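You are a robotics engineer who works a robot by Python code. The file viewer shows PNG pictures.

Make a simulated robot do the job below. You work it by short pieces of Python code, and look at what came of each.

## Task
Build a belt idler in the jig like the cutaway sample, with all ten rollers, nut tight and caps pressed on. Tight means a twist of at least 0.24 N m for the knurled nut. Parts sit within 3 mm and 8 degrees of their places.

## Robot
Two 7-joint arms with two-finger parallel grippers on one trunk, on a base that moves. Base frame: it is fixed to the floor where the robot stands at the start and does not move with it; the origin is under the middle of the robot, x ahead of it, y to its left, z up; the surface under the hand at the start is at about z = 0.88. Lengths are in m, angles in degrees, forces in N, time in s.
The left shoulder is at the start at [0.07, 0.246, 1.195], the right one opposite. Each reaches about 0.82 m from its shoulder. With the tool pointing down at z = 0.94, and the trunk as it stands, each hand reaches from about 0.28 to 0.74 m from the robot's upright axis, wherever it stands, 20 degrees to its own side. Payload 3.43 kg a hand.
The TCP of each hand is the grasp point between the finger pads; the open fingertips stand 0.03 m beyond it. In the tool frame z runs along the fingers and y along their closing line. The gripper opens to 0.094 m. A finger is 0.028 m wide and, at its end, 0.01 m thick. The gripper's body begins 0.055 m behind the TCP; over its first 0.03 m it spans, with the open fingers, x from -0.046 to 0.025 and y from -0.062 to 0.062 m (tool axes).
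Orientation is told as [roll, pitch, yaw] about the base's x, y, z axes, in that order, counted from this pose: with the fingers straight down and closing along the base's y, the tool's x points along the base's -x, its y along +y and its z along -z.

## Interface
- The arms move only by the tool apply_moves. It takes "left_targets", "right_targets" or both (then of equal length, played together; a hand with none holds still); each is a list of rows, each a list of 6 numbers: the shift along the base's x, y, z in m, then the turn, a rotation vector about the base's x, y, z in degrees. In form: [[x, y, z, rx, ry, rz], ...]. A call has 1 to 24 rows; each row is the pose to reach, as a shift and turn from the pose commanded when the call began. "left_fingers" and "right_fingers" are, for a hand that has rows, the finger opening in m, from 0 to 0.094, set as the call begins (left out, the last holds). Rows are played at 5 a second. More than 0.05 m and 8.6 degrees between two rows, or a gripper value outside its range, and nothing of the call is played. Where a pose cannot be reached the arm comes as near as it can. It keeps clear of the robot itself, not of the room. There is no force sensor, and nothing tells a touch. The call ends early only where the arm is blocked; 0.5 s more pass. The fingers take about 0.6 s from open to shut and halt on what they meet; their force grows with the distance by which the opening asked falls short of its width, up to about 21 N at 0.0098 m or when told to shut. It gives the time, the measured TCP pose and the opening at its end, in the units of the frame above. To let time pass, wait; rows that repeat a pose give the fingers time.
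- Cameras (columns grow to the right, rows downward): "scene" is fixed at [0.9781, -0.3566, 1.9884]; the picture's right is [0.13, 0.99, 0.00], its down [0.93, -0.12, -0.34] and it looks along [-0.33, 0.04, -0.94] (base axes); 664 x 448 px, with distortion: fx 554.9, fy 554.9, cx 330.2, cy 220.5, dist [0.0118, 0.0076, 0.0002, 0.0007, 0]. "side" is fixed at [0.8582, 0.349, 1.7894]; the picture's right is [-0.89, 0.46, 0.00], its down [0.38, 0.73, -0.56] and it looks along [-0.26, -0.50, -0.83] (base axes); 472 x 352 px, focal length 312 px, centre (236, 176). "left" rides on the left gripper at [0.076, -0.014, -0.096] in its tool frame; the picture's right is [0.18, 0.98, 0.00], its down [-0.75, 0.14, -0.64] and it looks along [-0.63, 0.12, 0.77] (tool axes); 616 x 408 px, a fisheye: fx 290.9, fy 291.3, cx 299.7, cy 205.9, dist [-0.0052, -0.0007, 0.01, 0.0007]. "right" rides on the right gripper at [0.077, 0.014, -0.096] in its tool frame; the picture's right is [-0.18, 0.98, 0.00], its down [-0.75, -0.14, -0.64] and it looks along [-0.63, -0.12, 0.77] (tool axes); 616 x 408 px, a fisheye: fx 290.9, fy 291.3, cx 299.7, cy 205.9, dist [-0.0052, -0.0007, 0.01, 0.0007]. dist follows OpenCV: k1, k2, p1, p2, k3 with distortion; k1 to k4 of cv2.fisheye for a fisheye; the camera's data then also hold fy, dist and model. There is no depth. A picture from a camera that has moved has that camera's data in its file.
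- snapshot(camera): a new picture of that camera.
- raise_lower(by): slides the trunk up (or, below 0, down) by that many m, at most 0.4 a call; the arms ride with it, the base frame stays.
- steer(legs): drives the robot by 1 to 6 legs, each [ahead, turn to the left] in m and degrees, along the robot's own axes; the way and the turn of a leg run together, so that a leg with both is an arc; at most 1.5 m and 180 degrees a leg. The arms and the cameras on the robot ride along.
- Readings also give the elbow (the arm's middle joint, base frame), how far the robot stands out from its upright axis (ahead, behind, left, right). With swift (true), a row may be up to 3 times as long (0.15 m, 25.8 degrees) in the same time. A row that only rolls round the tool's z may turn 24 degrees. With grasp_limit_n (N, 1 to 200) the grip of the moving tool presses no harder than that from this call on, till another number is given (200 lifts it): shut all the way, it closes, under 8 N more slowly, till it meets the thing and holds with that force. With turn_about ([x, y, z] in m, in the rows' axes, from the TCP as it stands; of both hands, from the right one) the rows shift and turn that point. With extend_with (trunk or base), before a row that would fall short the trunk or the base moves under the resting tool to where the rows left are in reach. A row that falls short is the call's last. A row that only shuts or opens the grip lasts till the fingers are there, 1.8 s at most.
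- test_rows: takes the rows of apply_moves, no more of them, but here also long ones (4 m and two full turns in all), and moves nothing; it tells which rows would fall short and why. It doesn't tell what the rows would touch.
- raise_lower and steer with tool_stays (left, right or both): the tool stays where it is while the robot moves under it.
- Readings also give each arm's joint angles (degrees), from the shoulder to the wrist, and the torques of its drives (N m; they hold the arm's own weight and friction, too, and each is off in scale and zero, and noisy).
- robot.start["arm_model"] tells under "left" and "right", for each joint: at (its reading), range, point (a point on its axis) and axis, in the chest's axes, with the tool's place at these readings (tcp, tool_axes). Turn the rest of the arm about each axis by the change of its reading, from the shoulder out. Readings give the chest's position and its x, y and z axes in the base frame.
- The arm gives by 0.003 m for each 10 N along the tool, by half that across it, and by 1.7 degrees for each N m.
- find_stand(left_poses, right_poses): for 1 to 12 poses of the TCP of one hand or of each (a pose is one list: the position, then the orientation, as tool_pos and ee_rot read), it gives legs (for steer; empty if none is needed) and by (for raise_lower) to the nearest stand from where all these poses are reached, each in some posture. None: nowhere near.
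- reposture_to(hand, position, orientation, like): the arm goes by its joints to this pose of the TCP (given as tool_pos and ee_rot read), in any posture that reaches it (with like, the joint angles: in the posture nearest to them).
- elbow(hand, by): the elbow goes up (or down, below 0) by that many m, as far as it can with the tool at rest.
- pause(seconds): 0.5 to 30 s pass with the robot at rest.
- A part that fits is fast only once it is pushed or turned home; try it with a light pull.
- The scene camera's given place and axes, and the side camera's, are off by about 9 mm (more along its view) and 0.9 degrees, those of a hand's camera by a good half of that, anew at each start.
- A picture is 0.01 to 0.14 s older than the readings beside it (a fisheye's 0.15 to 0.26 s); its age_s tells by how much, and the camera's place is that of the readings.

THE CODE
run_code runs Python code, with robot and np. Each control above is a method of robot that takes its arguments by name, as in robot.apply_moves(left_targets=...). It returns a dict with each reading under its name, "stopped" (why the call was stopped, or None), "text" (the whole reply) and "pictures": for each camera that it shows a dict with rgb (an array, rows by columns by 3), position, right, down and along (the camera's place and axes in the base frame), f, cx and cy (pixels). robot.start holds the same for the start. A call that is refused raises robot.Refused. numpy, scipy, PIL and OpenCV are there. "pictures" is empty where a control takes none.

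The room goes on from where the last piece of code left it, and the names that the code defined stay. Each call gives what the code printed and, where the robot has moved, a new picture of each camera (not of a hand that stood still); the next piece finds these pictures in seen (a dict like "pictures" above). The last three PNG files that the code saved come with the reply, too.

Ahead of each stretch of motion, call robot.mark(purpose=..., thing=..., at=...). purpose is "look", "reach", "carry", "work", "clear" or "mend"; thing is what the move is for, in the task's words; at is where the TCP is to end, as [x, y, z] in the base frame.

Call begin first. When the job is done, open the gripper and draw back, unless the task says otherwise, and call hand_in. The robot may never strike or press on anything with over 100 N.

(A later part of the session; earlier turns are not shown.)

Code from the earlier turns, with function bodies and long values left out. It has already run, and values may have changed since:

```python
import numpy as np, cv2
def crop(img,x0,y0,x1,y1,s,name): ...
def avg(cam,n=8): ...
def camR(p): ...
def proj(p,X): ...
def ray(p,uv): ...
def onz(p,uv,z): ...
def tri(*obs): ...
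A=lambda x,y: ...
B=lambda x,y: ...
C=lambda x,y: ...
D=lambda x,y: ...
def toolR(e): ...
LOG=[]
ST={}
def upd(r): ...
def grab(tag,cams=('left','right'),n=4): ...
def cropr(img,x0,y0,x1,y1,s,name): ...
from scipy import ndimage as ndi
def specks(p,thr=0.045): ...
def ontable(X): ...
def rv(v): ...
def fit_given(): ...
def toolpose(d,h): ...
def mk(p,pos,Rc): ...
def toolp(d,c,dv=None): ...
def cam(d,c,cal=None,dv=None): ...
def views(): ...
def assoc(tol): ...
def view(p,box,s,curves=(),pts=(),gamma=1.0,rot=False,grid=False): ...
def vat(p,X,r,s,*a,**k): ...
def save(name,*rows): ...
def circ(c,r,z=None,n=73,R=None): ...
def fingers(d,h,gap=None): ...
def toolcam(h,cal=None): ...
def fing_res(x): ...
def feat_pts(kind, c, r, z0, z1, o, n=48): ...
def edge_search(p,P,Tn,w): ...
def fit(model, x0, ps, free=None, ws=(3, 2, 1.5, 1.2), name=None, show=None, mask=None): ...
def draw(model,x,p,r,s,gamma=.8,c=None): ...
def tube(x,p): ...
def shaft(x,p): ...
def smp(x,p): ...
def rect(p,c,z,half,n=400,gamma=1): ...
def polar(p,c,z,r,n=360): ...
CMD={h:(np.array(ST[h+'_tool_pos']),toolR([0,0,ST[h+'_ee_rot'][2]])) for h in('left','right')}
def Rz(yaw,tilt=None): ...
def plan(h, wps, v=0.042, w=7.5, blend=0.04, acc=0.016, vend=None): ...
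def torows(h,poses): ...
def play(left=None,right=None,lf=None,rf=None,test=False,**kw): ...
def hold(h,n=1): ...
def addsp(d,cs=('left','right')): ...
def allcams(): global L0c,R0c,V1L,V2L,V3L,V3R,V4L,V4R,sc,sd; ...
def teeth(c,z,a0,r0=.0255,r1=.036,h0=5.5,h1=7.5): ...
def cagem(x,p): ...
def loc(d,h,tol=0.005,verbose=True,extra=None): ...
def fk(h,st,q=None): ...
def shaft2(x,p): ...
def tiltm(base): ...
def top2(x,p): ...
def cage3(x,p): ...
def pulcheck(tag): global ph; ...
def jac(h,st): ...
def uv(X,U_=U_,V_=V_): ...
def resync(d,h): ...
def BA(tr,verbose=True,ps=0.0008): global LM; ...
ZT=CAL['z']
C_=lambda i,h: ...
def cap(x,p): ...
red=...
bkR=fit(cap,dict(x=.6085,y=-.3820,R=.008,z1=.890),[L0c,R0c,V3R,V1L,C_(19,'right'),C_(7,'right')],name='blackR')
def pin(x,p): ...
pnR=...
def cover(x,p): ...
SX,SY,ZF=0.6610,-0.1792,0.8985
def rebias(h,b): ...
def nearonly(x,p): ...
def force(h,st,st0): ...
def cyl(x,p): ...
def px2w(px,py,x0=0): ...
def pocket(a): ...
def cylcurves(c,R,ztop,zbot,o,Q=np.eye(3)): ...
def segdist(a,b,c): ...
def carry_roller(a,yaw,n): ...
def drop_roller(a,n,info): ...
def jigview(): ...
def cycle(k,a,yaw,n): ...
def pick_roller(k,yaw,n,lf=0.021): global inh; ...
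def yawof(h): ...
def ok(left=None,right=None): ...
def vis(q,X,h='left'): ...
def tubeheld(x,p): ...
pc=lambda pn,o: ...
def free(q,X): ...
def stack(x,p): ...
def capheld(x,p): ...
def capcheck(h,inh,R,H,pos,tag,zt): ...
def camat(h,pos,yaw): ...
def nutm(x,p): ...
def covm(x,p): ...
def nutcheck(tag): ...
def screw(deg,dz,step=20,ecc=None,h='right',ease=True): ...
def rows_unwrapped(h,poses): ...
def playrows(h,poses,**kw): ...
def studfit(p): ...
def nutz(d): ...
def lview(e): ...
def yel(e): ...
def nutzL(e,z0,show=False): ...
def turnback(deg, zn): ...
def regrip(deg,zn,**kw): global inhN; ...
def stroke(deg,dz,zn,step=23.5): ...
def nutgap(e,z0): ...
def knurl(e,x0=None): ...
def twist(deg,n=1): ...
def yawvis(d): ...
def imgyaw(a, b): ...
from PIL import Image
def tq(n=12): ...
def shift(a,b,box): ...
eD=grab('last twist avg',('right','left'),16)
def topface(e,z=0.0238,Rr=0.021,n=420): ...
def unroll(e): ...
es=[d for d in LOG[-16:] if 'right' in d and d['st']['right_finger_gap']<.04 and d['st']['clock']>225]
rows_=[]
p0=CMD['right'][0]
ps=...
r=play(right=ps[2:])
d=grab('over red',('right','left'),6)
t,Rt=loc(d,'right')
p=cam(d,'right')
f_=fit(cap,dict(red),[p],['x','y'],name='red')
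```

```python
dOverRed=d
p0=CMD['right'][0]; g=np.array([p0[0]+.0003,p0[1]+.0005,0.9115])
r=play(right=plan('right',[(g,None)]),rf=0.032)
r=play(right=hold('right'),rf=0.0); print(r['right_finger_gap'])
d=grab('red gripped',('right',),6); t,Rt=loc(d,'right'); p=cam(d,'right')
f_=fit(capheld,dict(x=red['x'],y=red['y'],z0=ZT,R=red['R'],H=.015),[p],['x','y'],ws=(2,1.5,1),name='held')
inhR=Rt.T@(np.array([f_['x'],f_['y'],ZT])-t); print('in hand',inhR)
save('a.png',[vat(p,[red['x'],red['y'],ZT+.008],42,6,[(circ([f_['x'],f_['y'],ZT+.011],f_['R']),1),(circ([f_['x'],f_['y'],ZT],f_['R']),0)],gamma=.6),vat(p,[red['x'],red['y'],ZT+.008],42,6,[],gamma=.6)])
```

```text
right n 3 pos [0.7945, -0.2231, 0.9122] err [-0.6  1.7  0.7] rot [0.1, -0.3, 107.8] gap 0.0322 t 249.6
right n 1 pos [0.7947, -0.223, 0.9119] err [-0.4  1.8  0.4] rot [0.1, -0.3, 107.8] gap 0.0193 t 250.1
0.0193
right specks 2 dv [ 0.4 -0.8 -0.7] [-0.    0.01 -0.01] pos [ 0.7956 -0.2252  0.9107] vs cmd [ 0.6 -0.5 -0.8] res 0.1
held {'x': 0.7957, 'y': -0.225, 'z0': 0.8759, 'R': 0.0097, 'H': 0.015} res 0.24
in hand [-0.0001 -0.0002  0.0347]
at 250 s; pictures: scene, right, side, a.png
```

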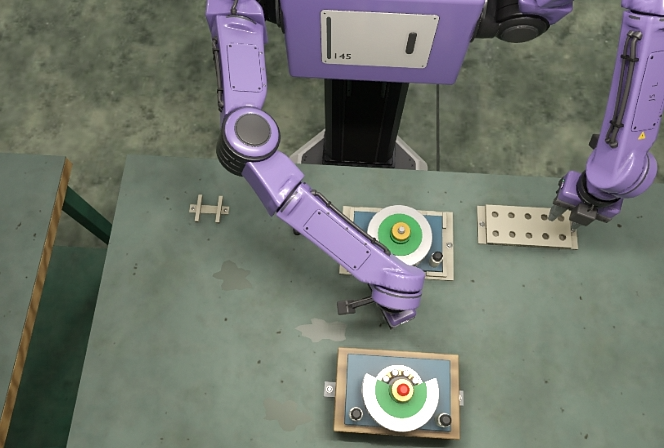

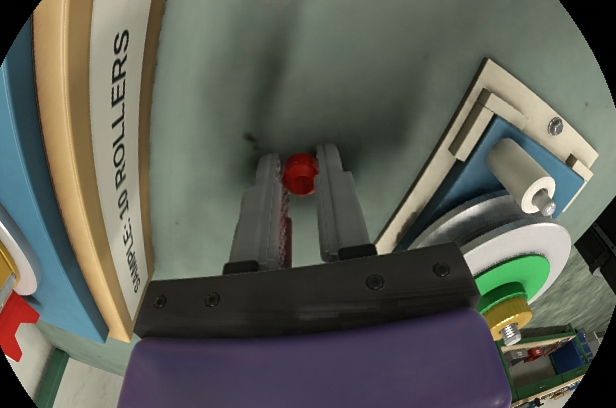

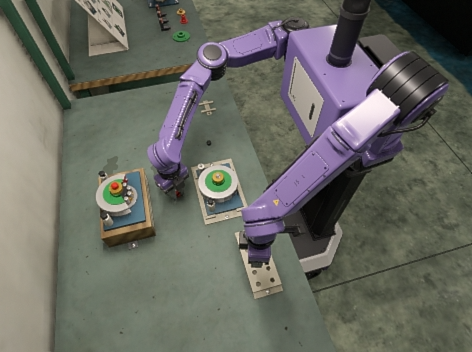

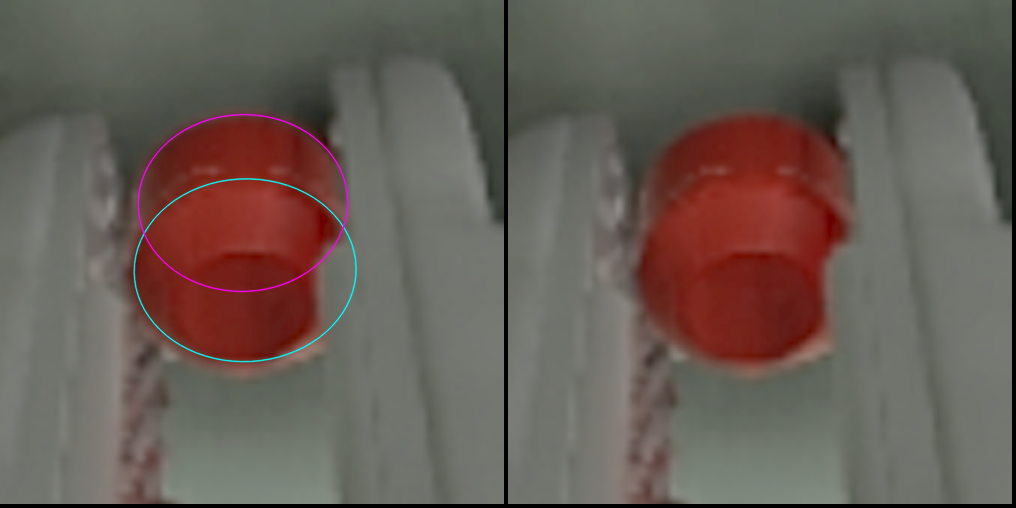

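```python
p0=CMD['right'][0]
tgt=np.array([SX,SY,0.9705])-Rz(108)@inhR; print(tgt)
robot.mark(purpose='carry',thing='red cap',at=[float(SX),float(SY),0.991])
ps=plan('right',[(np.r_[p0[:2],1.015],None),(np.r_[tgt[:2],1.026],None),(tgt,None)],blend=.03)
for q in ps: print(np.round(q[0],4))
assert all(q[0][2]-.035>0.972 or np.hypot(q[0][0]-SX,q[0][1]-SY)>.09 or np.hypot(q[0][0]-tgt[0],q[0][1]-tgt[1])<.002 for q in ps)
r=play(right=ps)
t,Rt,w,f_,im,p=capcheck('right',inhR,red['R'],.015,(SX,SY),'red hover',(0.9545,.018))
dl=grab('red hover L',('left',),8); pl=cam(dl,'left')
save('a.png',im+[vat(pl,[SX,SY,.968],36,7,[],gamma=.7)])
```

```text
[ 0.6608 -0.1793  1.0052]
[ 0.7951 -0.2248  0.9282]
[ 0.7951 -0.2248  0.9599]
[ 0.7932 -0.2241  0.9986]
[ 0.7704 -0.2164  1.0169]
[ 0.7322 -0.2035  1.0202]
[ 0.6968 -0.1915  1.0231]
[ 0.6698 -0.1824  1.0253]
[ 0.6608 -0.1793  1.0159]
[ 0.6608 -0.1793  1.0052]
right n 9 pos [0.6611, -0.1787, 1.0054] err [0.3 0.6 0.2] rot [0.1, -0.3, 107.8] gap 0.0193 t 252.6
right specks 12 dv [ 0.3 -0.5 -0. ] [ 0.   -0.01 -0.01] pos [ 0.6611 -0.1798  1.0056] vs cmd [ 0.3 -0.5  0.4] res 0.17
held {'x': 0.6616, 'y': -0.1795, 'z0': 0.9709, 'R': 0.0097, 'H': 0.015} res 0.27
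predicted [ 0.6612 -0.1795  0.9709] target (0.661, -0.1792)
at 253 s; pictures: scene, right, side, a.png
```

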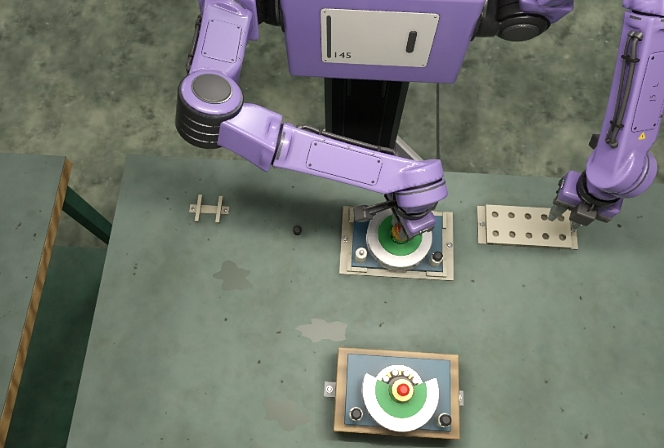

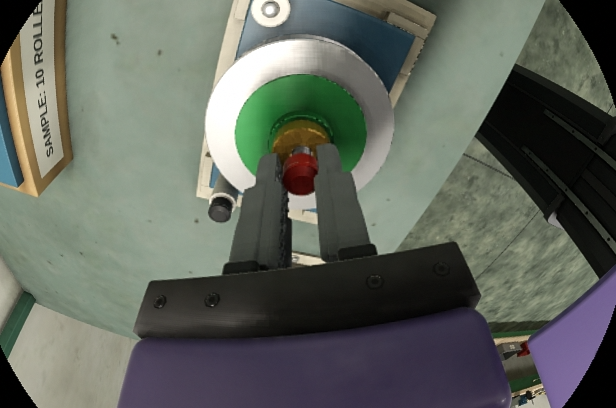

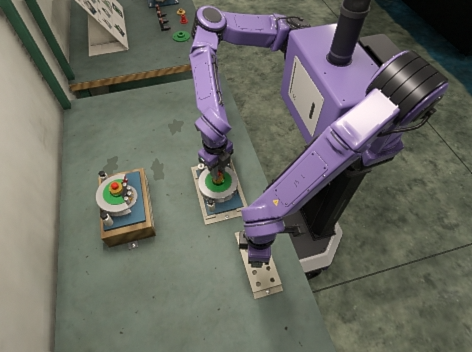

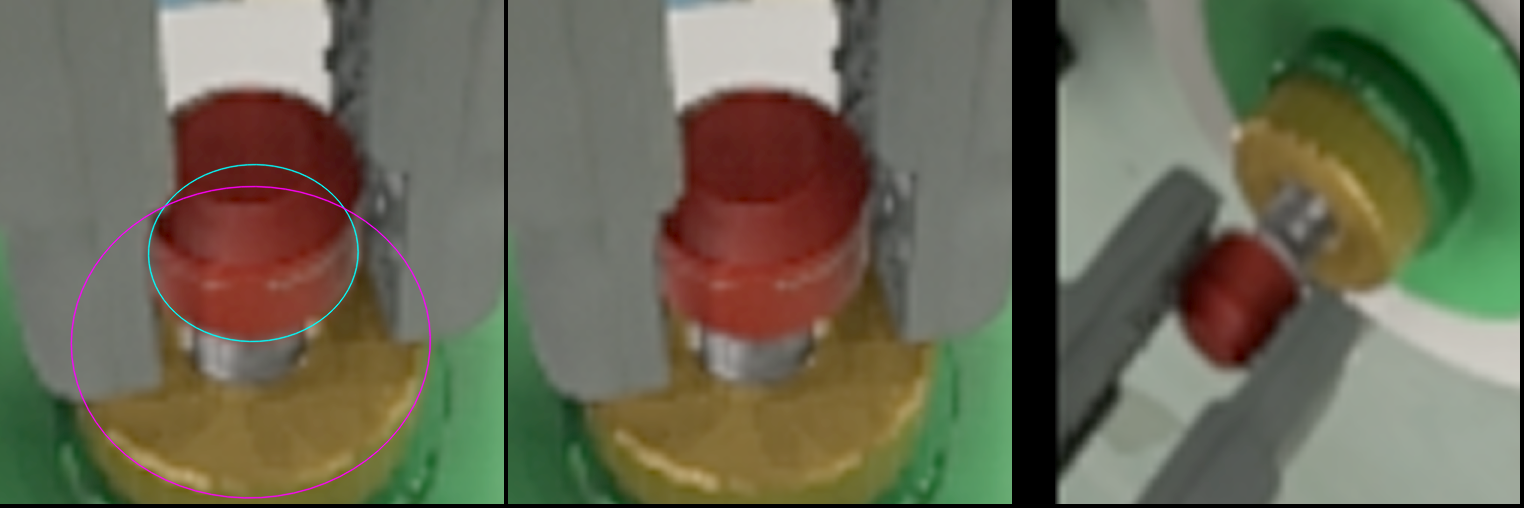

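```python
st0=dict(ST); p0,R0_=CMD['right']; xy=p0[:2]+[-.0004,.0002]
robot.mark(purpose='work',thing='red cap',at=[float(SX),float(SY),0.991])
r=play(right=[(np.r_[xy,z],R0_) for z in(1.0005,0.9965,0.993,0.990)])
print('force',force('right',ST,st0))
t,Rt,w,f_,im,p=capcheck('right',inhR,red['R'],.015,(SX,SY),'red push',(0.9545,.018))
dl=grab('red push L',('left',),8); pl=cam(dl,'left')
save('a.png',im+[vat(pl,[SX,SY,.962],36,7,[],gamma=.7)])
```

```text
right n 4 pos [0.6592, -0.1794, 0.9933] err [-1.2 -0.3  3.3] rot [-0.1, -0.3, 107.8] gap 0.0193 t 253.8
force [-1.1444 -3.1088  7.9197]
right specks 10 dv [-0.1 -0.1 -0.4] [-0.01  0.02  0.01] pos [ 0.6596 -0.18    0.9926] vs cmd [-0.8 -0.9  2.6] res 0.26
held {'x': 0.6602, 'y': -0.1797, 'z0': 0.9579, 'R': 0.0097, 'H': 0.015} res 0.28
predicted [ 0.6598 -0.1797  0.9579] target (0.661, -0.1792)
at 254 s; pictures: scene, right, side, a.png
```

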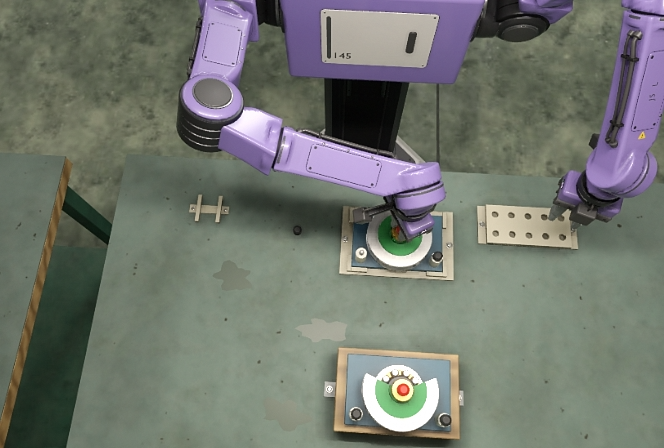

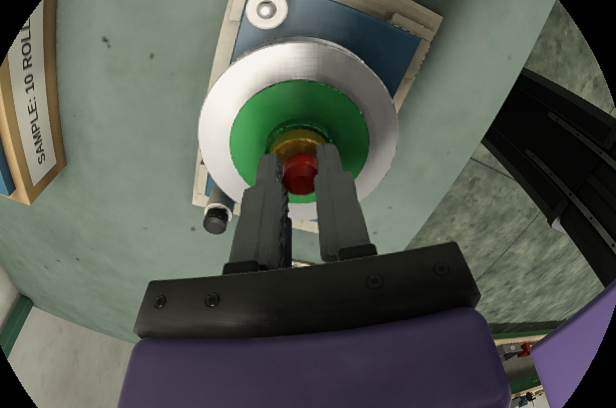

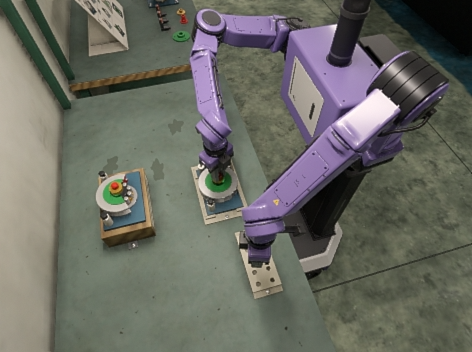

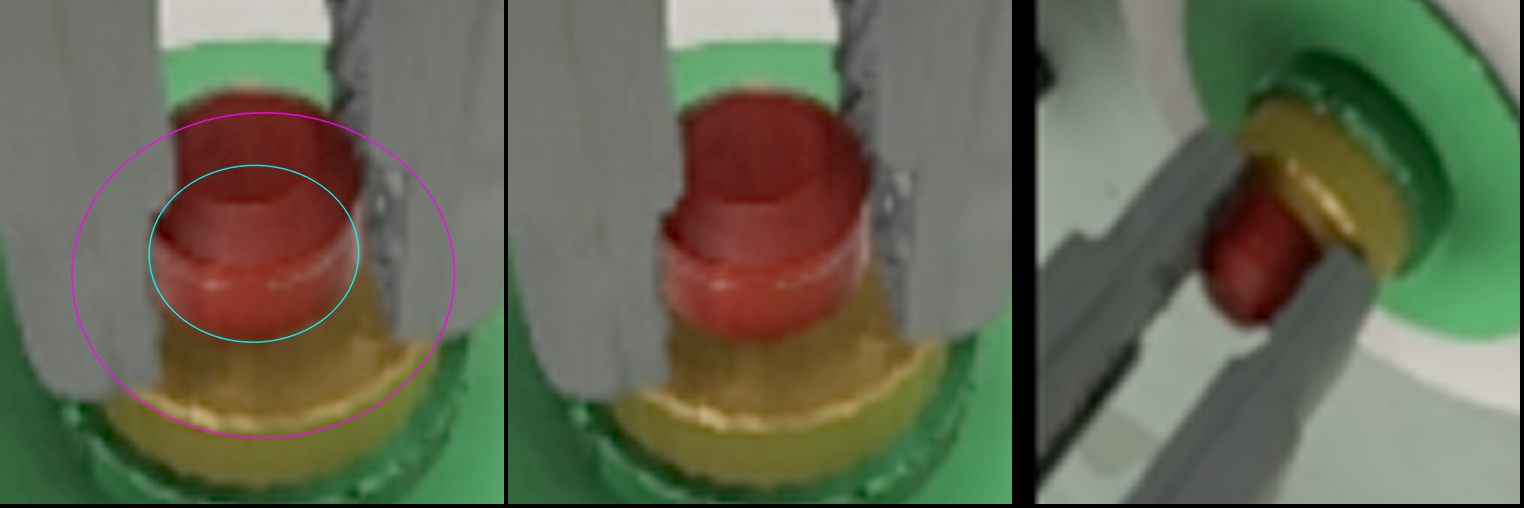

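```python
p0,R0_=CMD['right']; xy=p0[:2]+[.0006,.0002]
r=play(right=[(np.r_[xy,z],R0_) for z in(0.987,0.984)])
print('force',force('right',ST,st0))
t,Rt,w,f_,im,p=capcheck('right',inhR,red['R'],.015,(SX,SY),'red press',(0.9545,.018))
dl=grab('red press L',('left',),8); pl=cam(dl,'left')
print('cap shift in picture',shift(LOG[-4]['right']['rgb'],LOG[-2]['right']['rgb'],(288,155,315,190)),LOG[-4]['tag'],LOG[-2]['tag'])
save('a.png',im+[vat(pl,[SX,SY,.962],36,7,[],gamma=.7)])
```

```text
right n 2 pos [0.6593, -0.1793, 0.9932] err [-1.7 -0.4  9.2] rot [-0.2, -0.3, 107.7] gap 0.0194 t 254.4
force [-2.36   -4.5285 19.7915]
right specks 9 dv [-0.3 -0.1 -0.4] [-0.01  0.01 -0.01] pos [ 0.6596 -0.1799  0.9925] vs cmd [-1.5 -1.   8.5] res 0.2
held {'x': 0.6602, 'y': -0.1796, 'z0': 0.9578, 'R': 0.0097, 'H': 0.015} res 0.34
predicted [ 0.6598 -0.1796  0.9578] target (0.661, -0.1792)
cap shift in picture (array([-0.2 , -0.07]), 0.987) red push red press
at 254 s; pictures: scene, side, a.png
```

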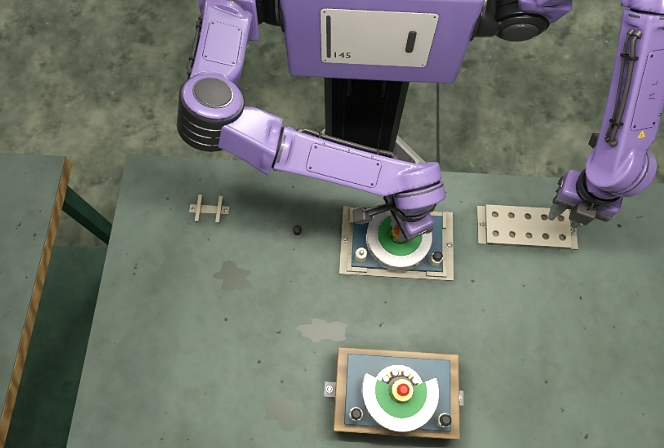

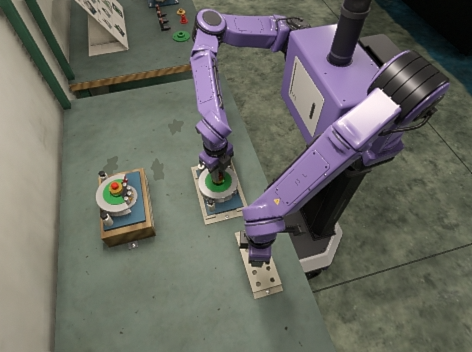

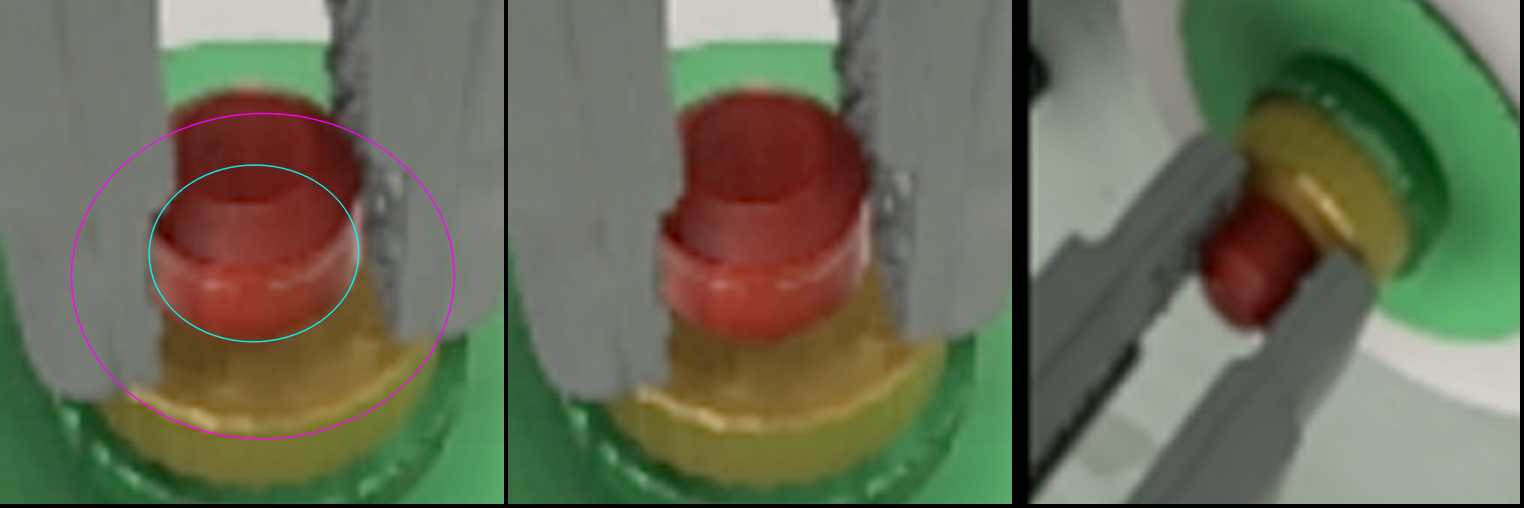

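```python
p0,R0_=CMD['right']; xy=p0[:2]+[-.0006,-.0002]
r=play(right=[(np.r_[xy,z],R0_) for z in(0.991,0.9958)])
print('force',force('right',ST,st0))
t,Rt,w,f_,im,p=capcheck('right',inhR,red['R'],.015,(SX,SY),'red pull',(0.9545,.018))
dl=grab('red pull L',('left',),8); pl=cam(dl,'left')
print('nut shift in picture',shift(LOG[-4]['right']['rgb'],LOG[-2]['right']['rgb'],(275,120,320,150)),LOG[-4]['tag'],LOG[-2]['tag'])
save('a.png',im+[vat(pl,[SX,SY,.962],36,7,[],gamma=.7)])
```

```text
right n 2 pos [0.6605, -0.1781, 0.9927] err [ 0.1  1.  -3.1] rot [0.1, -0.5, 107.8] gap 0.0193 t 255.3
force [-0.5946  1.4298 -8.3666]
right specks 9 dv [-0.2 -1.  -1. ] [-0.02  0.01  0.03] pos [ 0.6604 -0.1799  0.9924] vs cmd [-0.  -0.8 -3.4] res 0.23
held {'x': 0.661, 'y': -0.1793, 'z0': 0.9577, 'R': 0.0097, 'H': 0.015} res 0.26
predicted [ 0.6605 -0.1795  0.9577] target (0.661, -0.1792)
nut shift in picture (array([ 0.78, -0.07]), 0.968) red press red pull
at 255 s; pictures: scene, side, a.png
```

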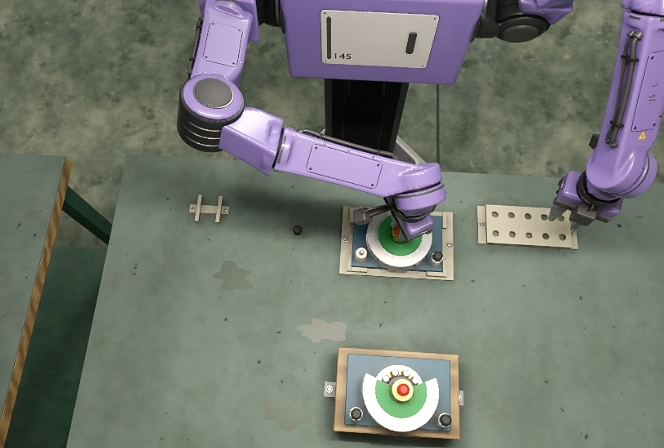

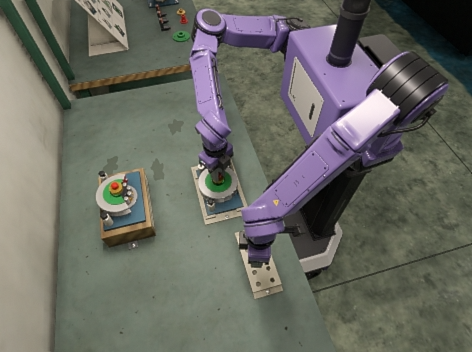

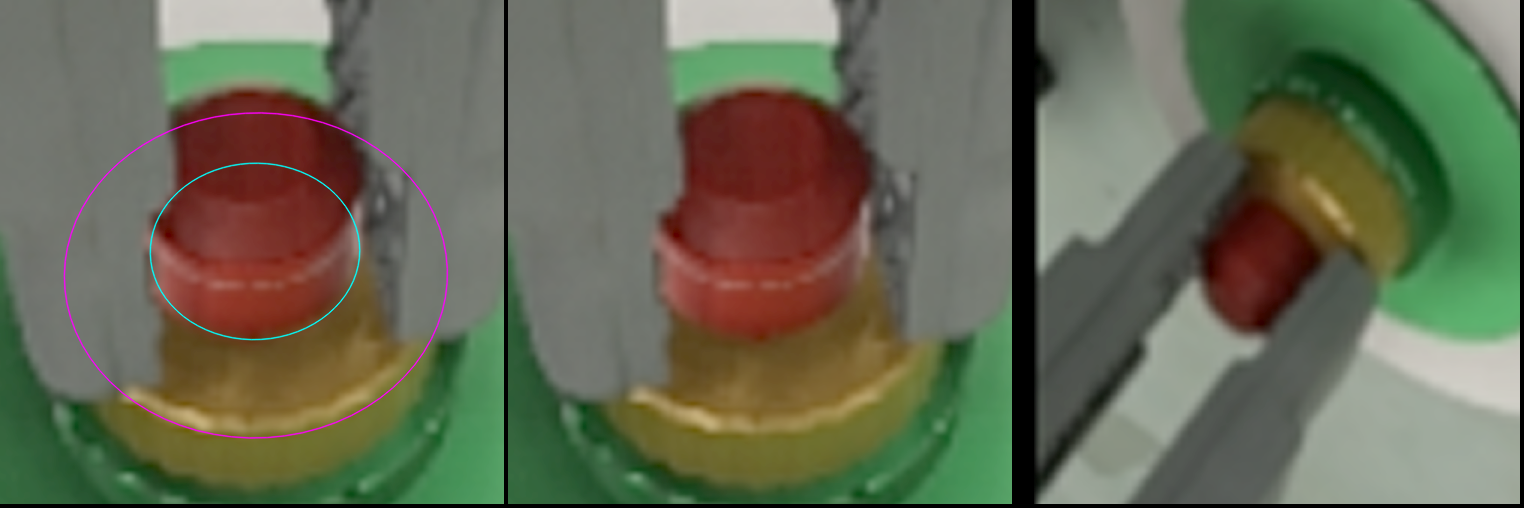

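```python
p0,R0_=CMD['right']
robot.mark(purpose='clear',thing='red cap',at=[float(p0[0]),float(p0[1]),0.993])
r=play(right=[(np.r_[p0[:2],0.9932],R0_)],rf=0.034); assert r['right_finger_gap']>.03
robot.mark(purpose='reach',thing='black cap',at=[float(bkR['x']),float(bkR['y']),0.9115])
ps=plan('right',[(np.r_[p0[:2],1.028],None),([bkR['x'],bkR['y'],1.0],None),([bkR['x'],bkR['y'],0.938],None)],blend=.025)
for q in ps: print(np.round(q[0],4))
assert all(q[0][2]-.0335>0.978 or np.hypot(q[0][0]-SX,q[0][1]-SY)>.06 or np.hypot(q[0][0]-p0[0],q[0][1]-p0[1])<.002 for q in ps)
rr=robot.test_rows(right_targets=rows_unwrapped('right',ps)); assert 'every row' in rr['text'],rr['text']
r=play(right=ps)
d=grab('over bkR',('right','left'),6); t,Rt=loc(d,'right'); p=cam(d,'right')
f_=fit(cap,dict(bkR),[p],['x','y'],name='bkR')
print('in tool frame',Rt.T@(np.array([f_['x'],f_['y'],ZT])-t))
save('a.png',[vat(p,[bkR['x'],bkR['y'],ZT+.008],50,6,[(circ([f_['x'],f_['y'],ZT+.010],f_['R']),1),(circ([f_['x'],f_['y'],ZT],f_['R']),0)],gamma=.6),vat(cam(d,'left'),[SX,SY,.958],50,6,[])])
```

```text
right n 1 pos [0.6601, -0.1788, 0.9928] err [-0.3  0.3 -0.4] rot [0.1, -0.5, 107.8] gap 0.0341 t 256.2
[ 0.6604 -0.1791  1.01  ]
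[ 0.657  -0.1924  1.0261]
[ 0.647  -0.2314  1.0208]
[ 0.637  -0.2704  1.0154]
[ 0.6269 -0.3095  1.01  ]
[ 0.6169 -0.3485  1.0046]
[ 0.6095 -0.3772  0.9929]
[ 0.6083 -0.3819  0.9684]
[ 0.6083 -0.3819  0.9487]
[ 0.6083 -0.3819  0.938 ]
right n 10 pos [0.6068, -0.3812, 0.9383] err [-1.5  0.7  0.3] rot [0.0, 0.0, 107.7] gap 0.0341 t 258.8
right specks 9 dv [ 0.2 -0.7 -0.2] [-0.    0.01  0.  ] pos [ 0.6077 -0.382   0.938 ] vs cmd [-0.6 -0.1  0. ] res 0.16
bkR {'x': 0.608, 'y': -0.3816, 'R': 0.0088, 'z1': 0.8895} res 0.17
in tool frame [-0.0002 -0.0004  0.0621]
at 259 s; pictures: scene, right, side, a.png
```

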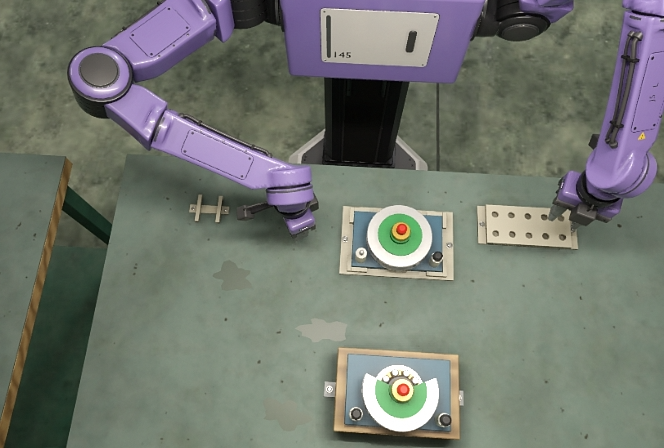

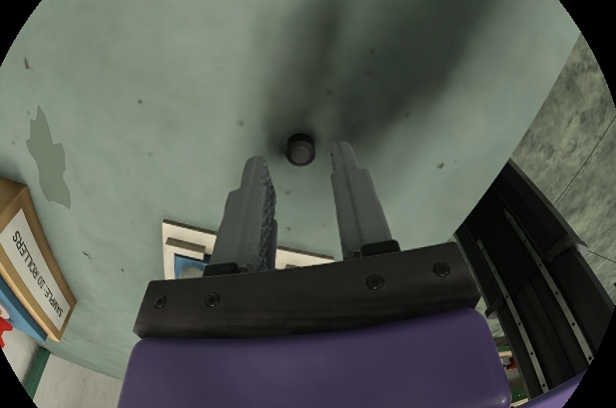

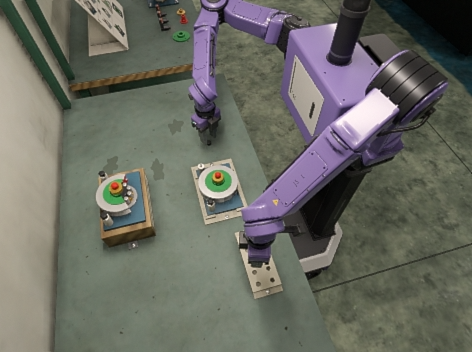

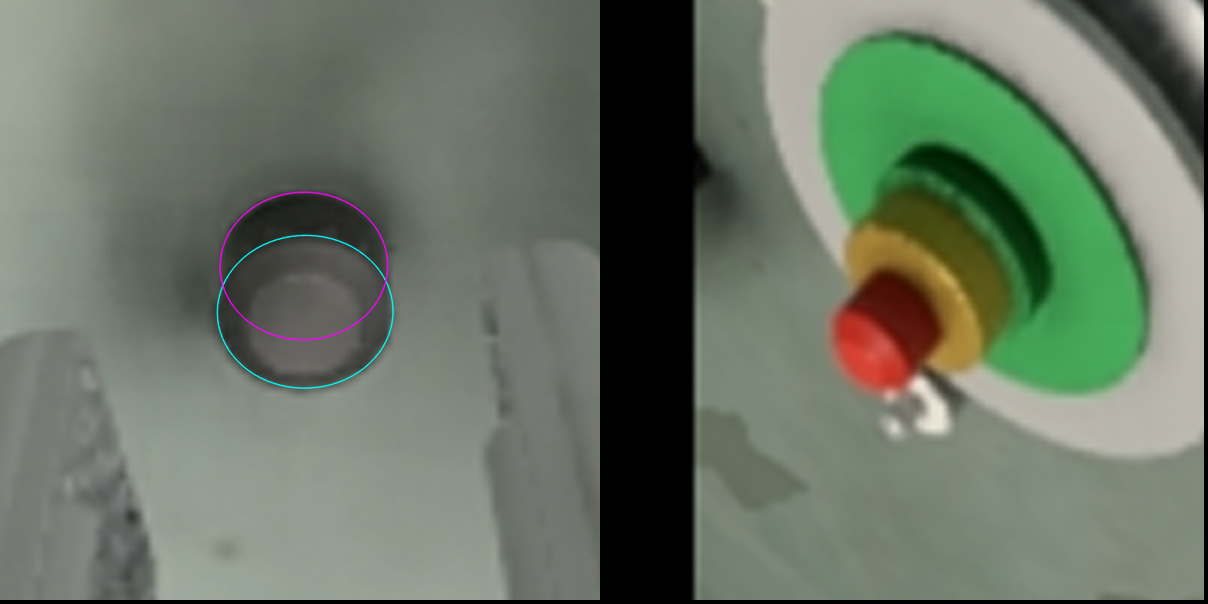

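```python
bkR.update(x=f_['x'],y=f_['y'])
p0=CMD['right'][0]; g=np.array([p0[0]+.0002,p0[1]+.0002,0.912])
r=play(right=plan('right',[(g,None)]))
r=play(right=hold('right'),rf=0.0); print(r['right_finger_gap'])
d=grab('bkR gripped',('right',),6); t,Rt=loc(d,'right'); p=cam(d,'right')
f_=fit(capheld,dict(x=bkR['x'],y=bkR['y'],z0=ZT,R=bkR['R'],H=.0135),[p],['x','y'],ws=(2,1.5,1),name='held')
inhB=Rt.T@(np.array([f_['x'],f_['y'],ZT])-t); print('in hand',inhB)
row1=[vat(p,[bkR['x'],bkR['y'],ZT+.008],36,5,[(circ([f_['x'],f_['y'],ZT+.010],f_['R']),1),(circ([f_['x'],f_['y'],ZT],f_['R']),0)],gamma=.5),vat(p,[bkR['x'],bkR['y'],ZT+.008],36,5,[],gamma=.5)]
row2=[]
for tag in('tighten','over red','red gripped','red hover'):
    e=[q for q in LOG if q['tag']==tag][-1]
    if 'dv' not in e['right']: loc(e,'right',verbose=False)
    q=cam(e,'right'); X=[pnR['x'],pnR['y']]
    row2.append(vat(q,[*X,.934],30,6,[(circ([*X,pnR['z1']],pnR['R']),1),(circ([*X,.930],.0115),0)]))
save('a.png',row1,row2)
```

```text
right n 2 pos [0.607, -0.3812, 0.9105] err [-1.5  0.5 -1.5] rot [0.1, 0.0, 107.7] gap 0.0341 t 259.8
right n 1 pos [0.6071, -0.3812, 0.9103] err [-1.4  0.5 -1.7] rot [0.1, 0.0, 107.7] gap 0.0171 t 260.3
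0.0171
right specks 5 dv [ 0.3 -0.5  0.1] [ 0.01 -0.01  0.02] pos [ 0.6084 -0.3824  0.9102] vs cmd [-0.2 -0.7 -1.8] res 0.23
held {'x': 0.6086, 'y': -0.3813, 'z0': 0.8759, 'R': 0.0088, 'H': 0.0135} res 0.13
in hand [-0.001  -0.0006  0.0342]
at 260 s; pictures: scene, right, side, a.png
```

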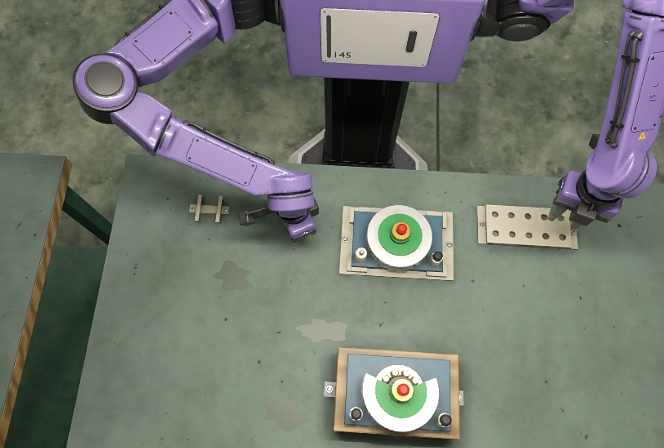

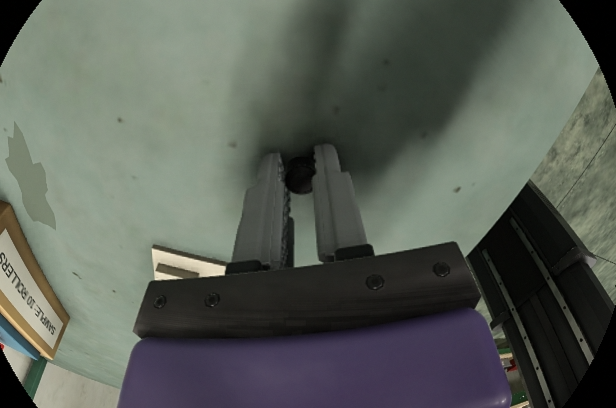

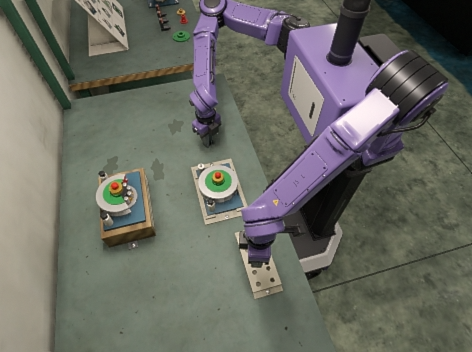

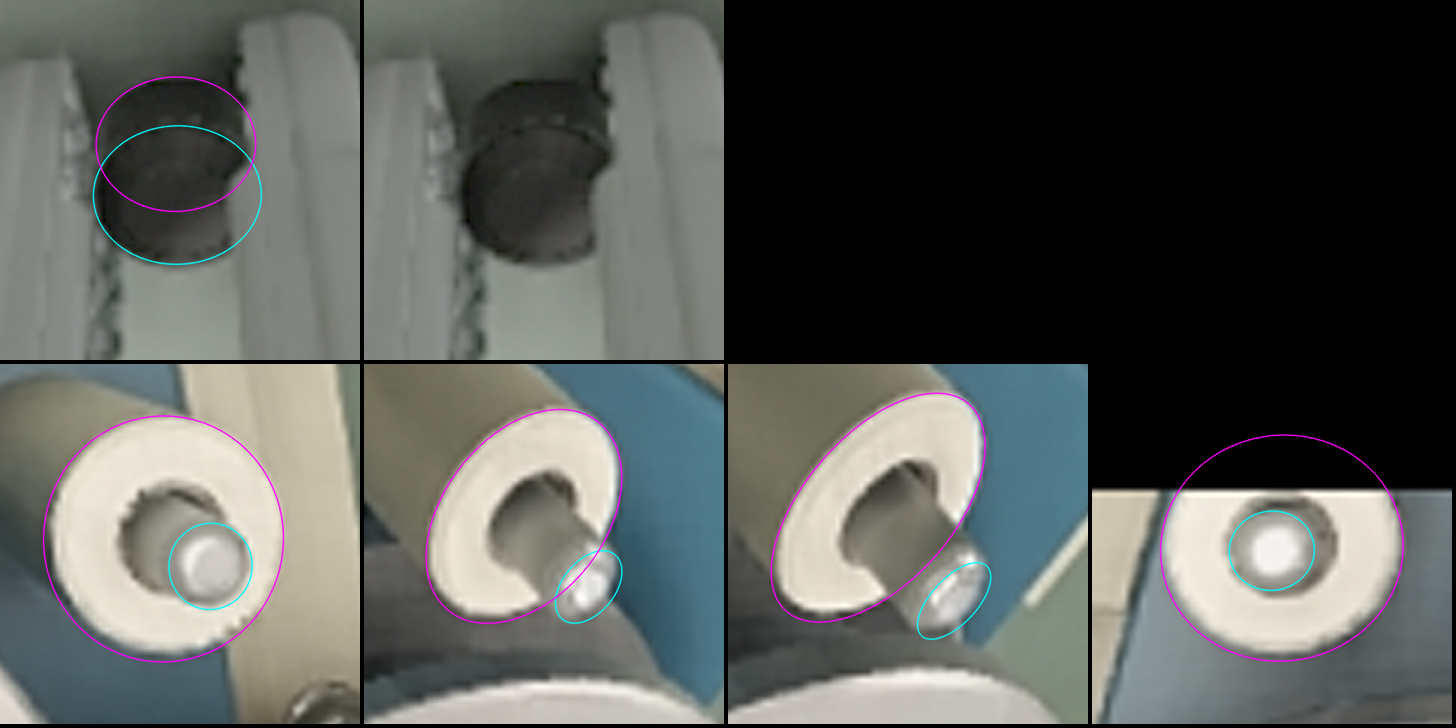

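```python
p0=CMD['right'][0]; PX,PY=float(pnR['x']),float(pnR['y'])
tgt=np.array([PX,PY,0.9448])-Rz(108)@inhB; print(tgt)
robot.mark(purpose='carry',thing='black cap',at=[float(tgt[0]),float(tgt[1]),0.966])
ps=plan('right',[(np.r_[p0[:2],0.97],None),(np.r_[tgt[:2],1.0],None),(tgt,None)],blend=.03)
for q in ps: print(np.round(q[0],4))
assert all(q[0][2]-.0345>0.950 or np.hypot(q[0][0]-PX,q[0][1]-PY)>.05 or np.hypot(q[0][0]-tgt[0],q[0][1]-tgt[1])<.002 for q in ps)
rr=robot.test_rows(right_targets=rows_unwrapped('right',ps)); assert 'every row' in rr['text'],rr['text']
r=play(right=ps)
t,Rt,w,f_,im,p=capcheck('right',inhB,bkR['R'],.0135,(PX,PY),'bkR hover',(0.930,.0115))
save('a.png',im)
```

```text
[ 0.6875 -0.2614  0.979 ]
[ 0.6085 -0.3817  0.9288]
[ 0.6099 -0.3795  0.9584]
[ 0.6252 -0.3563  0.9763]
[ 0.647  -0.3231  0.9846]
[ 0.6671 -0.2924  0.9923]
[ 0.6825 -0.269   0.9981]
[ 0.6875 -0.2614  0.9897]
[ 0.6875 -0.2614  0.979 ]
right n 8 pos [0.6881, -0.261, 0.9786] err [ 0.6  0.4 -0.4] rot [0.0, 0.0, 107.7] gap 0.0171 t 262.5
right specks 7 dv [ 0.1 -1.3  1.5] [-0.01  0.    0.04] pos [ 0.6877 -0.2628  0.9807] vs cmd [ 0.2 -1.4  1.6] res 0.38
held {'x': 0.6878, 'y': -0.2618, 'z0': 0.9464, 'R': 0.0088, 'H': 0.0135} res 0.22
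predicted [ 0.688  -0.2617  0.9464] target (0.6877245987110392, -0.2602745595449093)
at 262 s; pictures: scene, right, side, a.png
```

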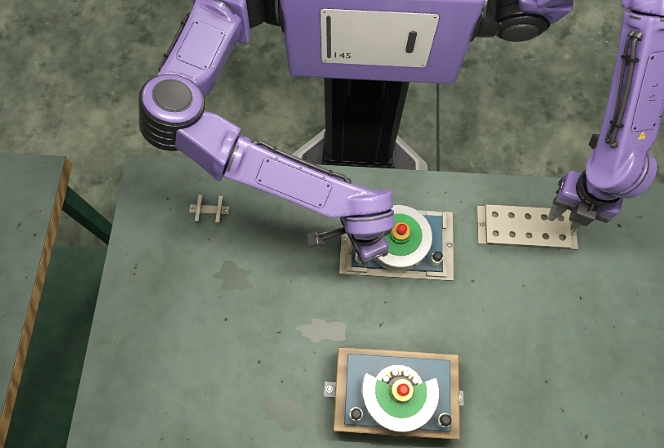

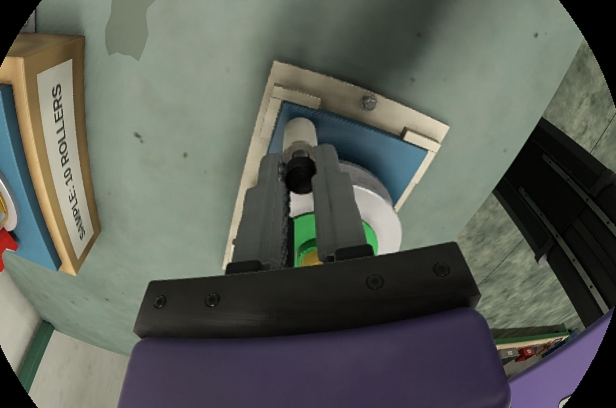

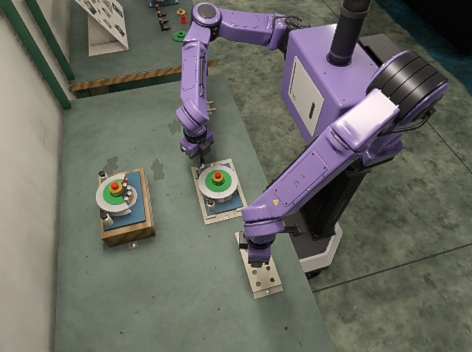

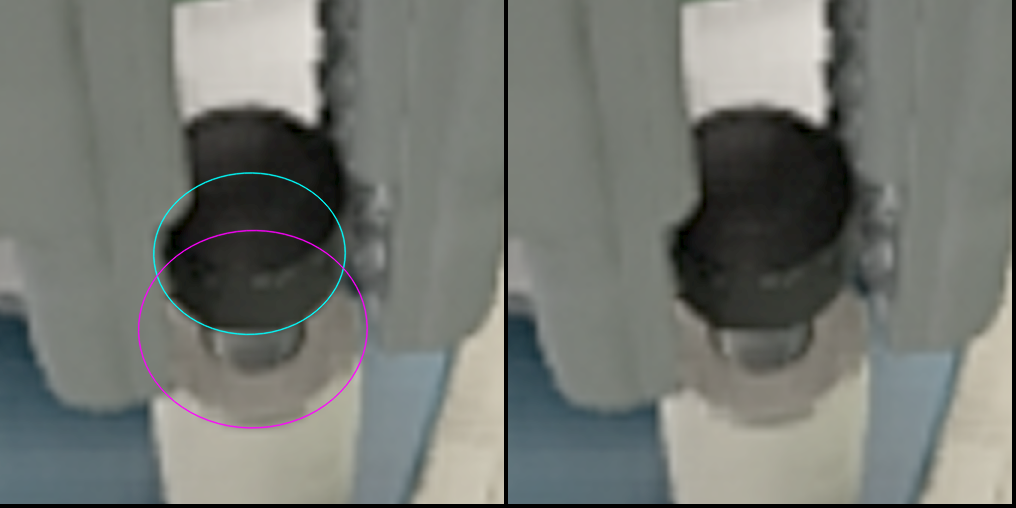

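```python
st0=dict(ST); p0,R0_=CMD['right']; xy=p0[:2]+[0.0,.0010]
robot.mark(purpose='work',thing='black cap',at=[float(xy[0]),float(xy[1]),0.966])
r=play(right=[(np.r_[xy,z],R0_) for z in(0.976,0.972,0.968,0.9645)])
print('force',force('right',ST,st0))
t,Rt,w,f_,im,p=capcheck('right',inhB,bkR['R'],.0135,(PX,PY),'bkR push',(0.930,.0115))
save('a.png',im)
```

```text
right n 4 pos [0.6877, -0.2598, 0.9662] err [0.2 0.6 1.7] rot [0.1, 0.0, 107.7] gap 0.0171 t 263.6
force [-0.7282 -1.1424  2.8654]
right specks 8 dv [ 0.5 -0.3  1.8] [ 0.05 -0.03  0.08] pos [ 0.6877 -0.2614  0.9678] vs cmd [ 0.3 -1.1  3.3] res 0.25
held {'x': 0.6881, 'y': -0.2602, 'z0': 0.9336, 'R': 0.0088, 'H': 0.0135} res 0.23
predicted [ 0.6879 -0.2603  0.9336] target (0.6877245987110392, -0.2602745595449093)
at 264 s; pictures: scene, right, side, a.png
```

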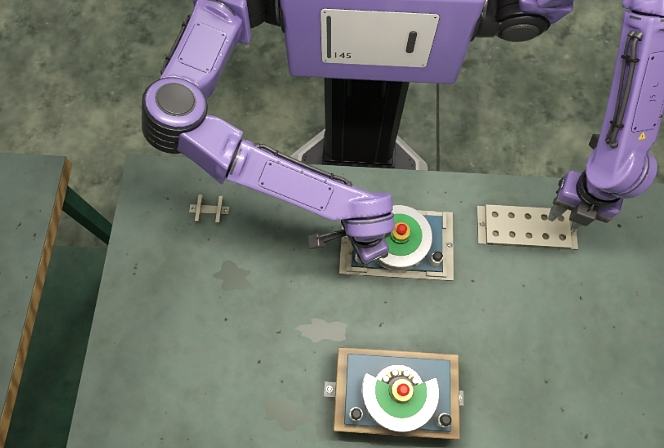

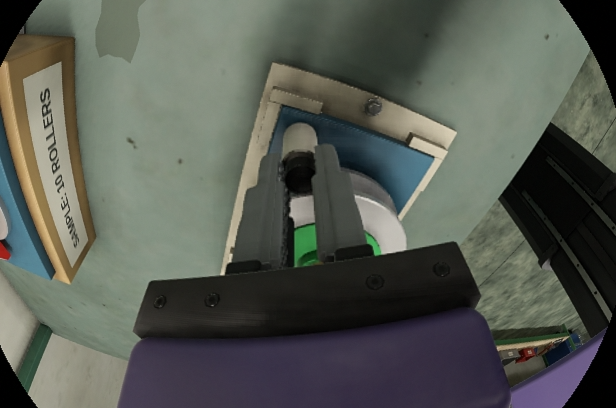

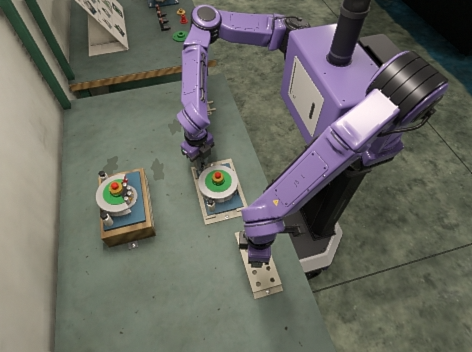

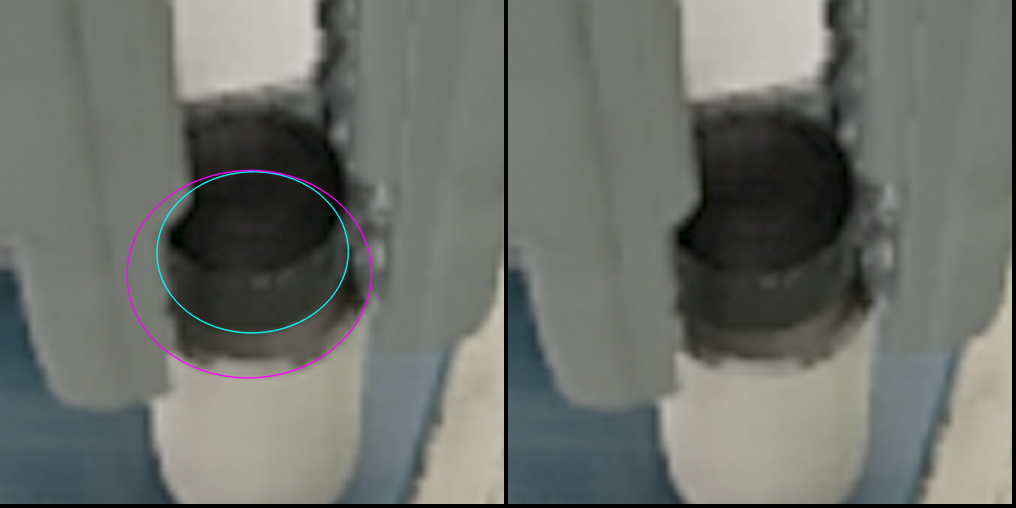

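```python
p0,R0_=CMD['right']; xy=p0[:2]
r=play(right=[(np.r_[xy,z],R0_) for z in(0.961,0.9578)])
print('force',force('right',ST,st0))
t,Rt,w,f_,im,p=capcheck('right',inhB,bkR['R'],.0135,(PX,PY),'bkR press',(0.930,.0115))
save('a.png',im)
```

```text
right n 2 pos [0.6873, -0.2603, 0.9655] err [-0.2  0.1  7.7] rot [-0.3, 0.0, 107.8] gap 0.0172 t 264.4
force [-0.3235 -2.8093 16.825 ]
right specks 5 dv [ 0.3 -0.4  0.1] [ 0.02 -0.02  0.02] pos [ 0.6875 -0.2612  0.9653] vs cmd [-0.  -0.8  7.5] res 0.18
held {'x': 0.6879, 'y': -0.26, 'z0': 0.9311, 'R': 0.0088, 'H': 0.0135} res 0.26
predicted [ 0.6879 -0.2601  0.9311] target (0.6877245987110392, -0.2602745595449093)
at 264 s; pictures: scene, side, a.png
```

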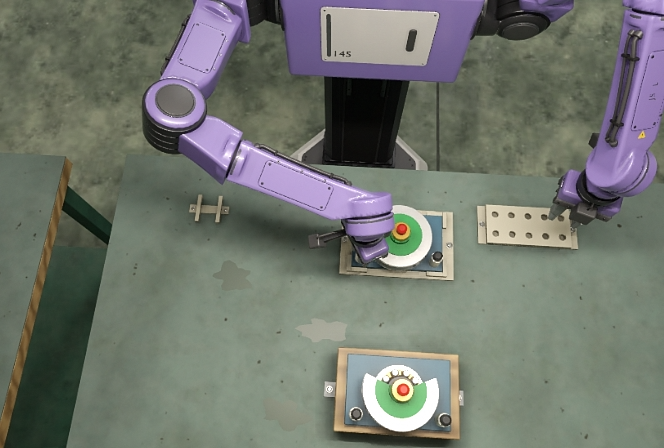

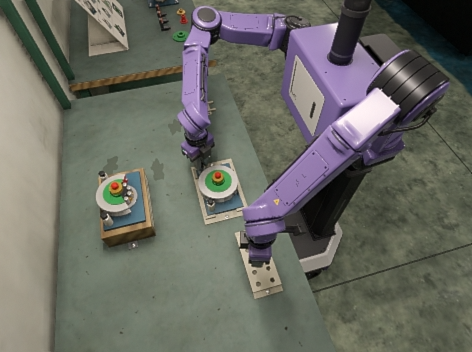

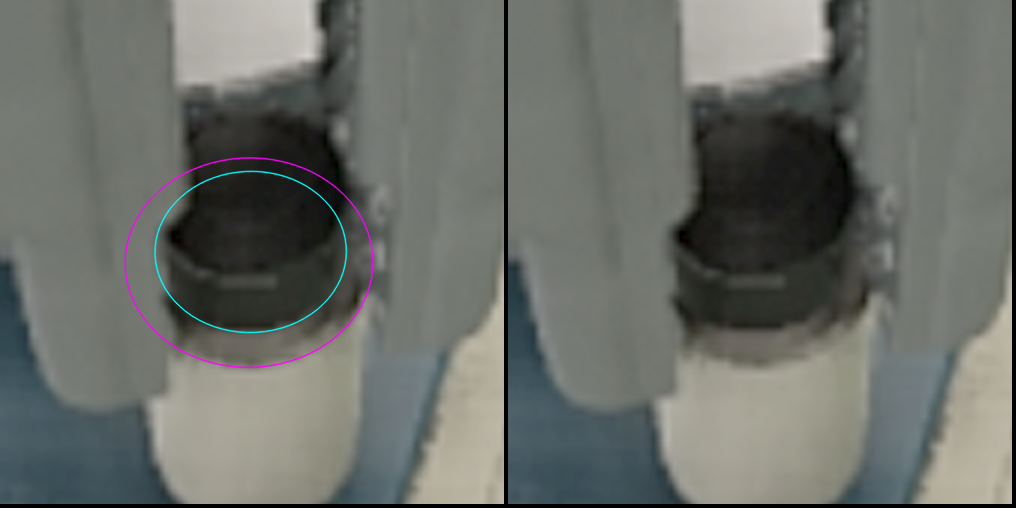

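```python
p0,R0_=CMD['right']; xy=p0[:2]
r=play(right=[(np.r_[xy,z],R0_) for z in(0.9635,0.9677)])
print('force',force('right',ST,st0))
t,Rt,w,f_,im,p=capcheck('right',inhB,bkR['R'],.0135,(PX,PY),'bkR pull',(0.930,.0115))
print('jig shift in picture',shift(LOG[-2]['right']['rgb'],LOG[-1]['right']['rgb'],(340,85,420,135)),'sleeve',shift(LOG[-2]['right']['rgb'],LOG[-1]['right']['rgb'],(278,115,320,150)))
save('a.png',im)
```

```text
right n 2 pos [0.6875, -0.2604, 0.966] err [ 0.  -0.  -1.7] rot [-0.1, 0.0, 107.9] gap 0.0172 t 265.2
force [ 3.5364  1.9223 -7.7141]
right specks 6 dv [ 0.1 -0.5 -0.6] [ 0.01 -0.01 -0.01] pos [ 0.6876 -0.2611  0.9654] vs cmd [ 0.1 -0.8 -2.3] res 0.15
held {'x': 0.6875, 'y': -0.2597, 'z0': 0.9312, 'R': 0.0088, 'H': 0.0135} res 0.15
predicted [ 0.6879 -0.2601  0.9312] target (0.6877245987110392, -0.2602745595449093)
jig shift in picture (array([-0.43, -0.25]), 0.997) sleeve (array([-0.12,  0.02]), 0.998)
at 265 s; pictures: scene, side, a.png
```

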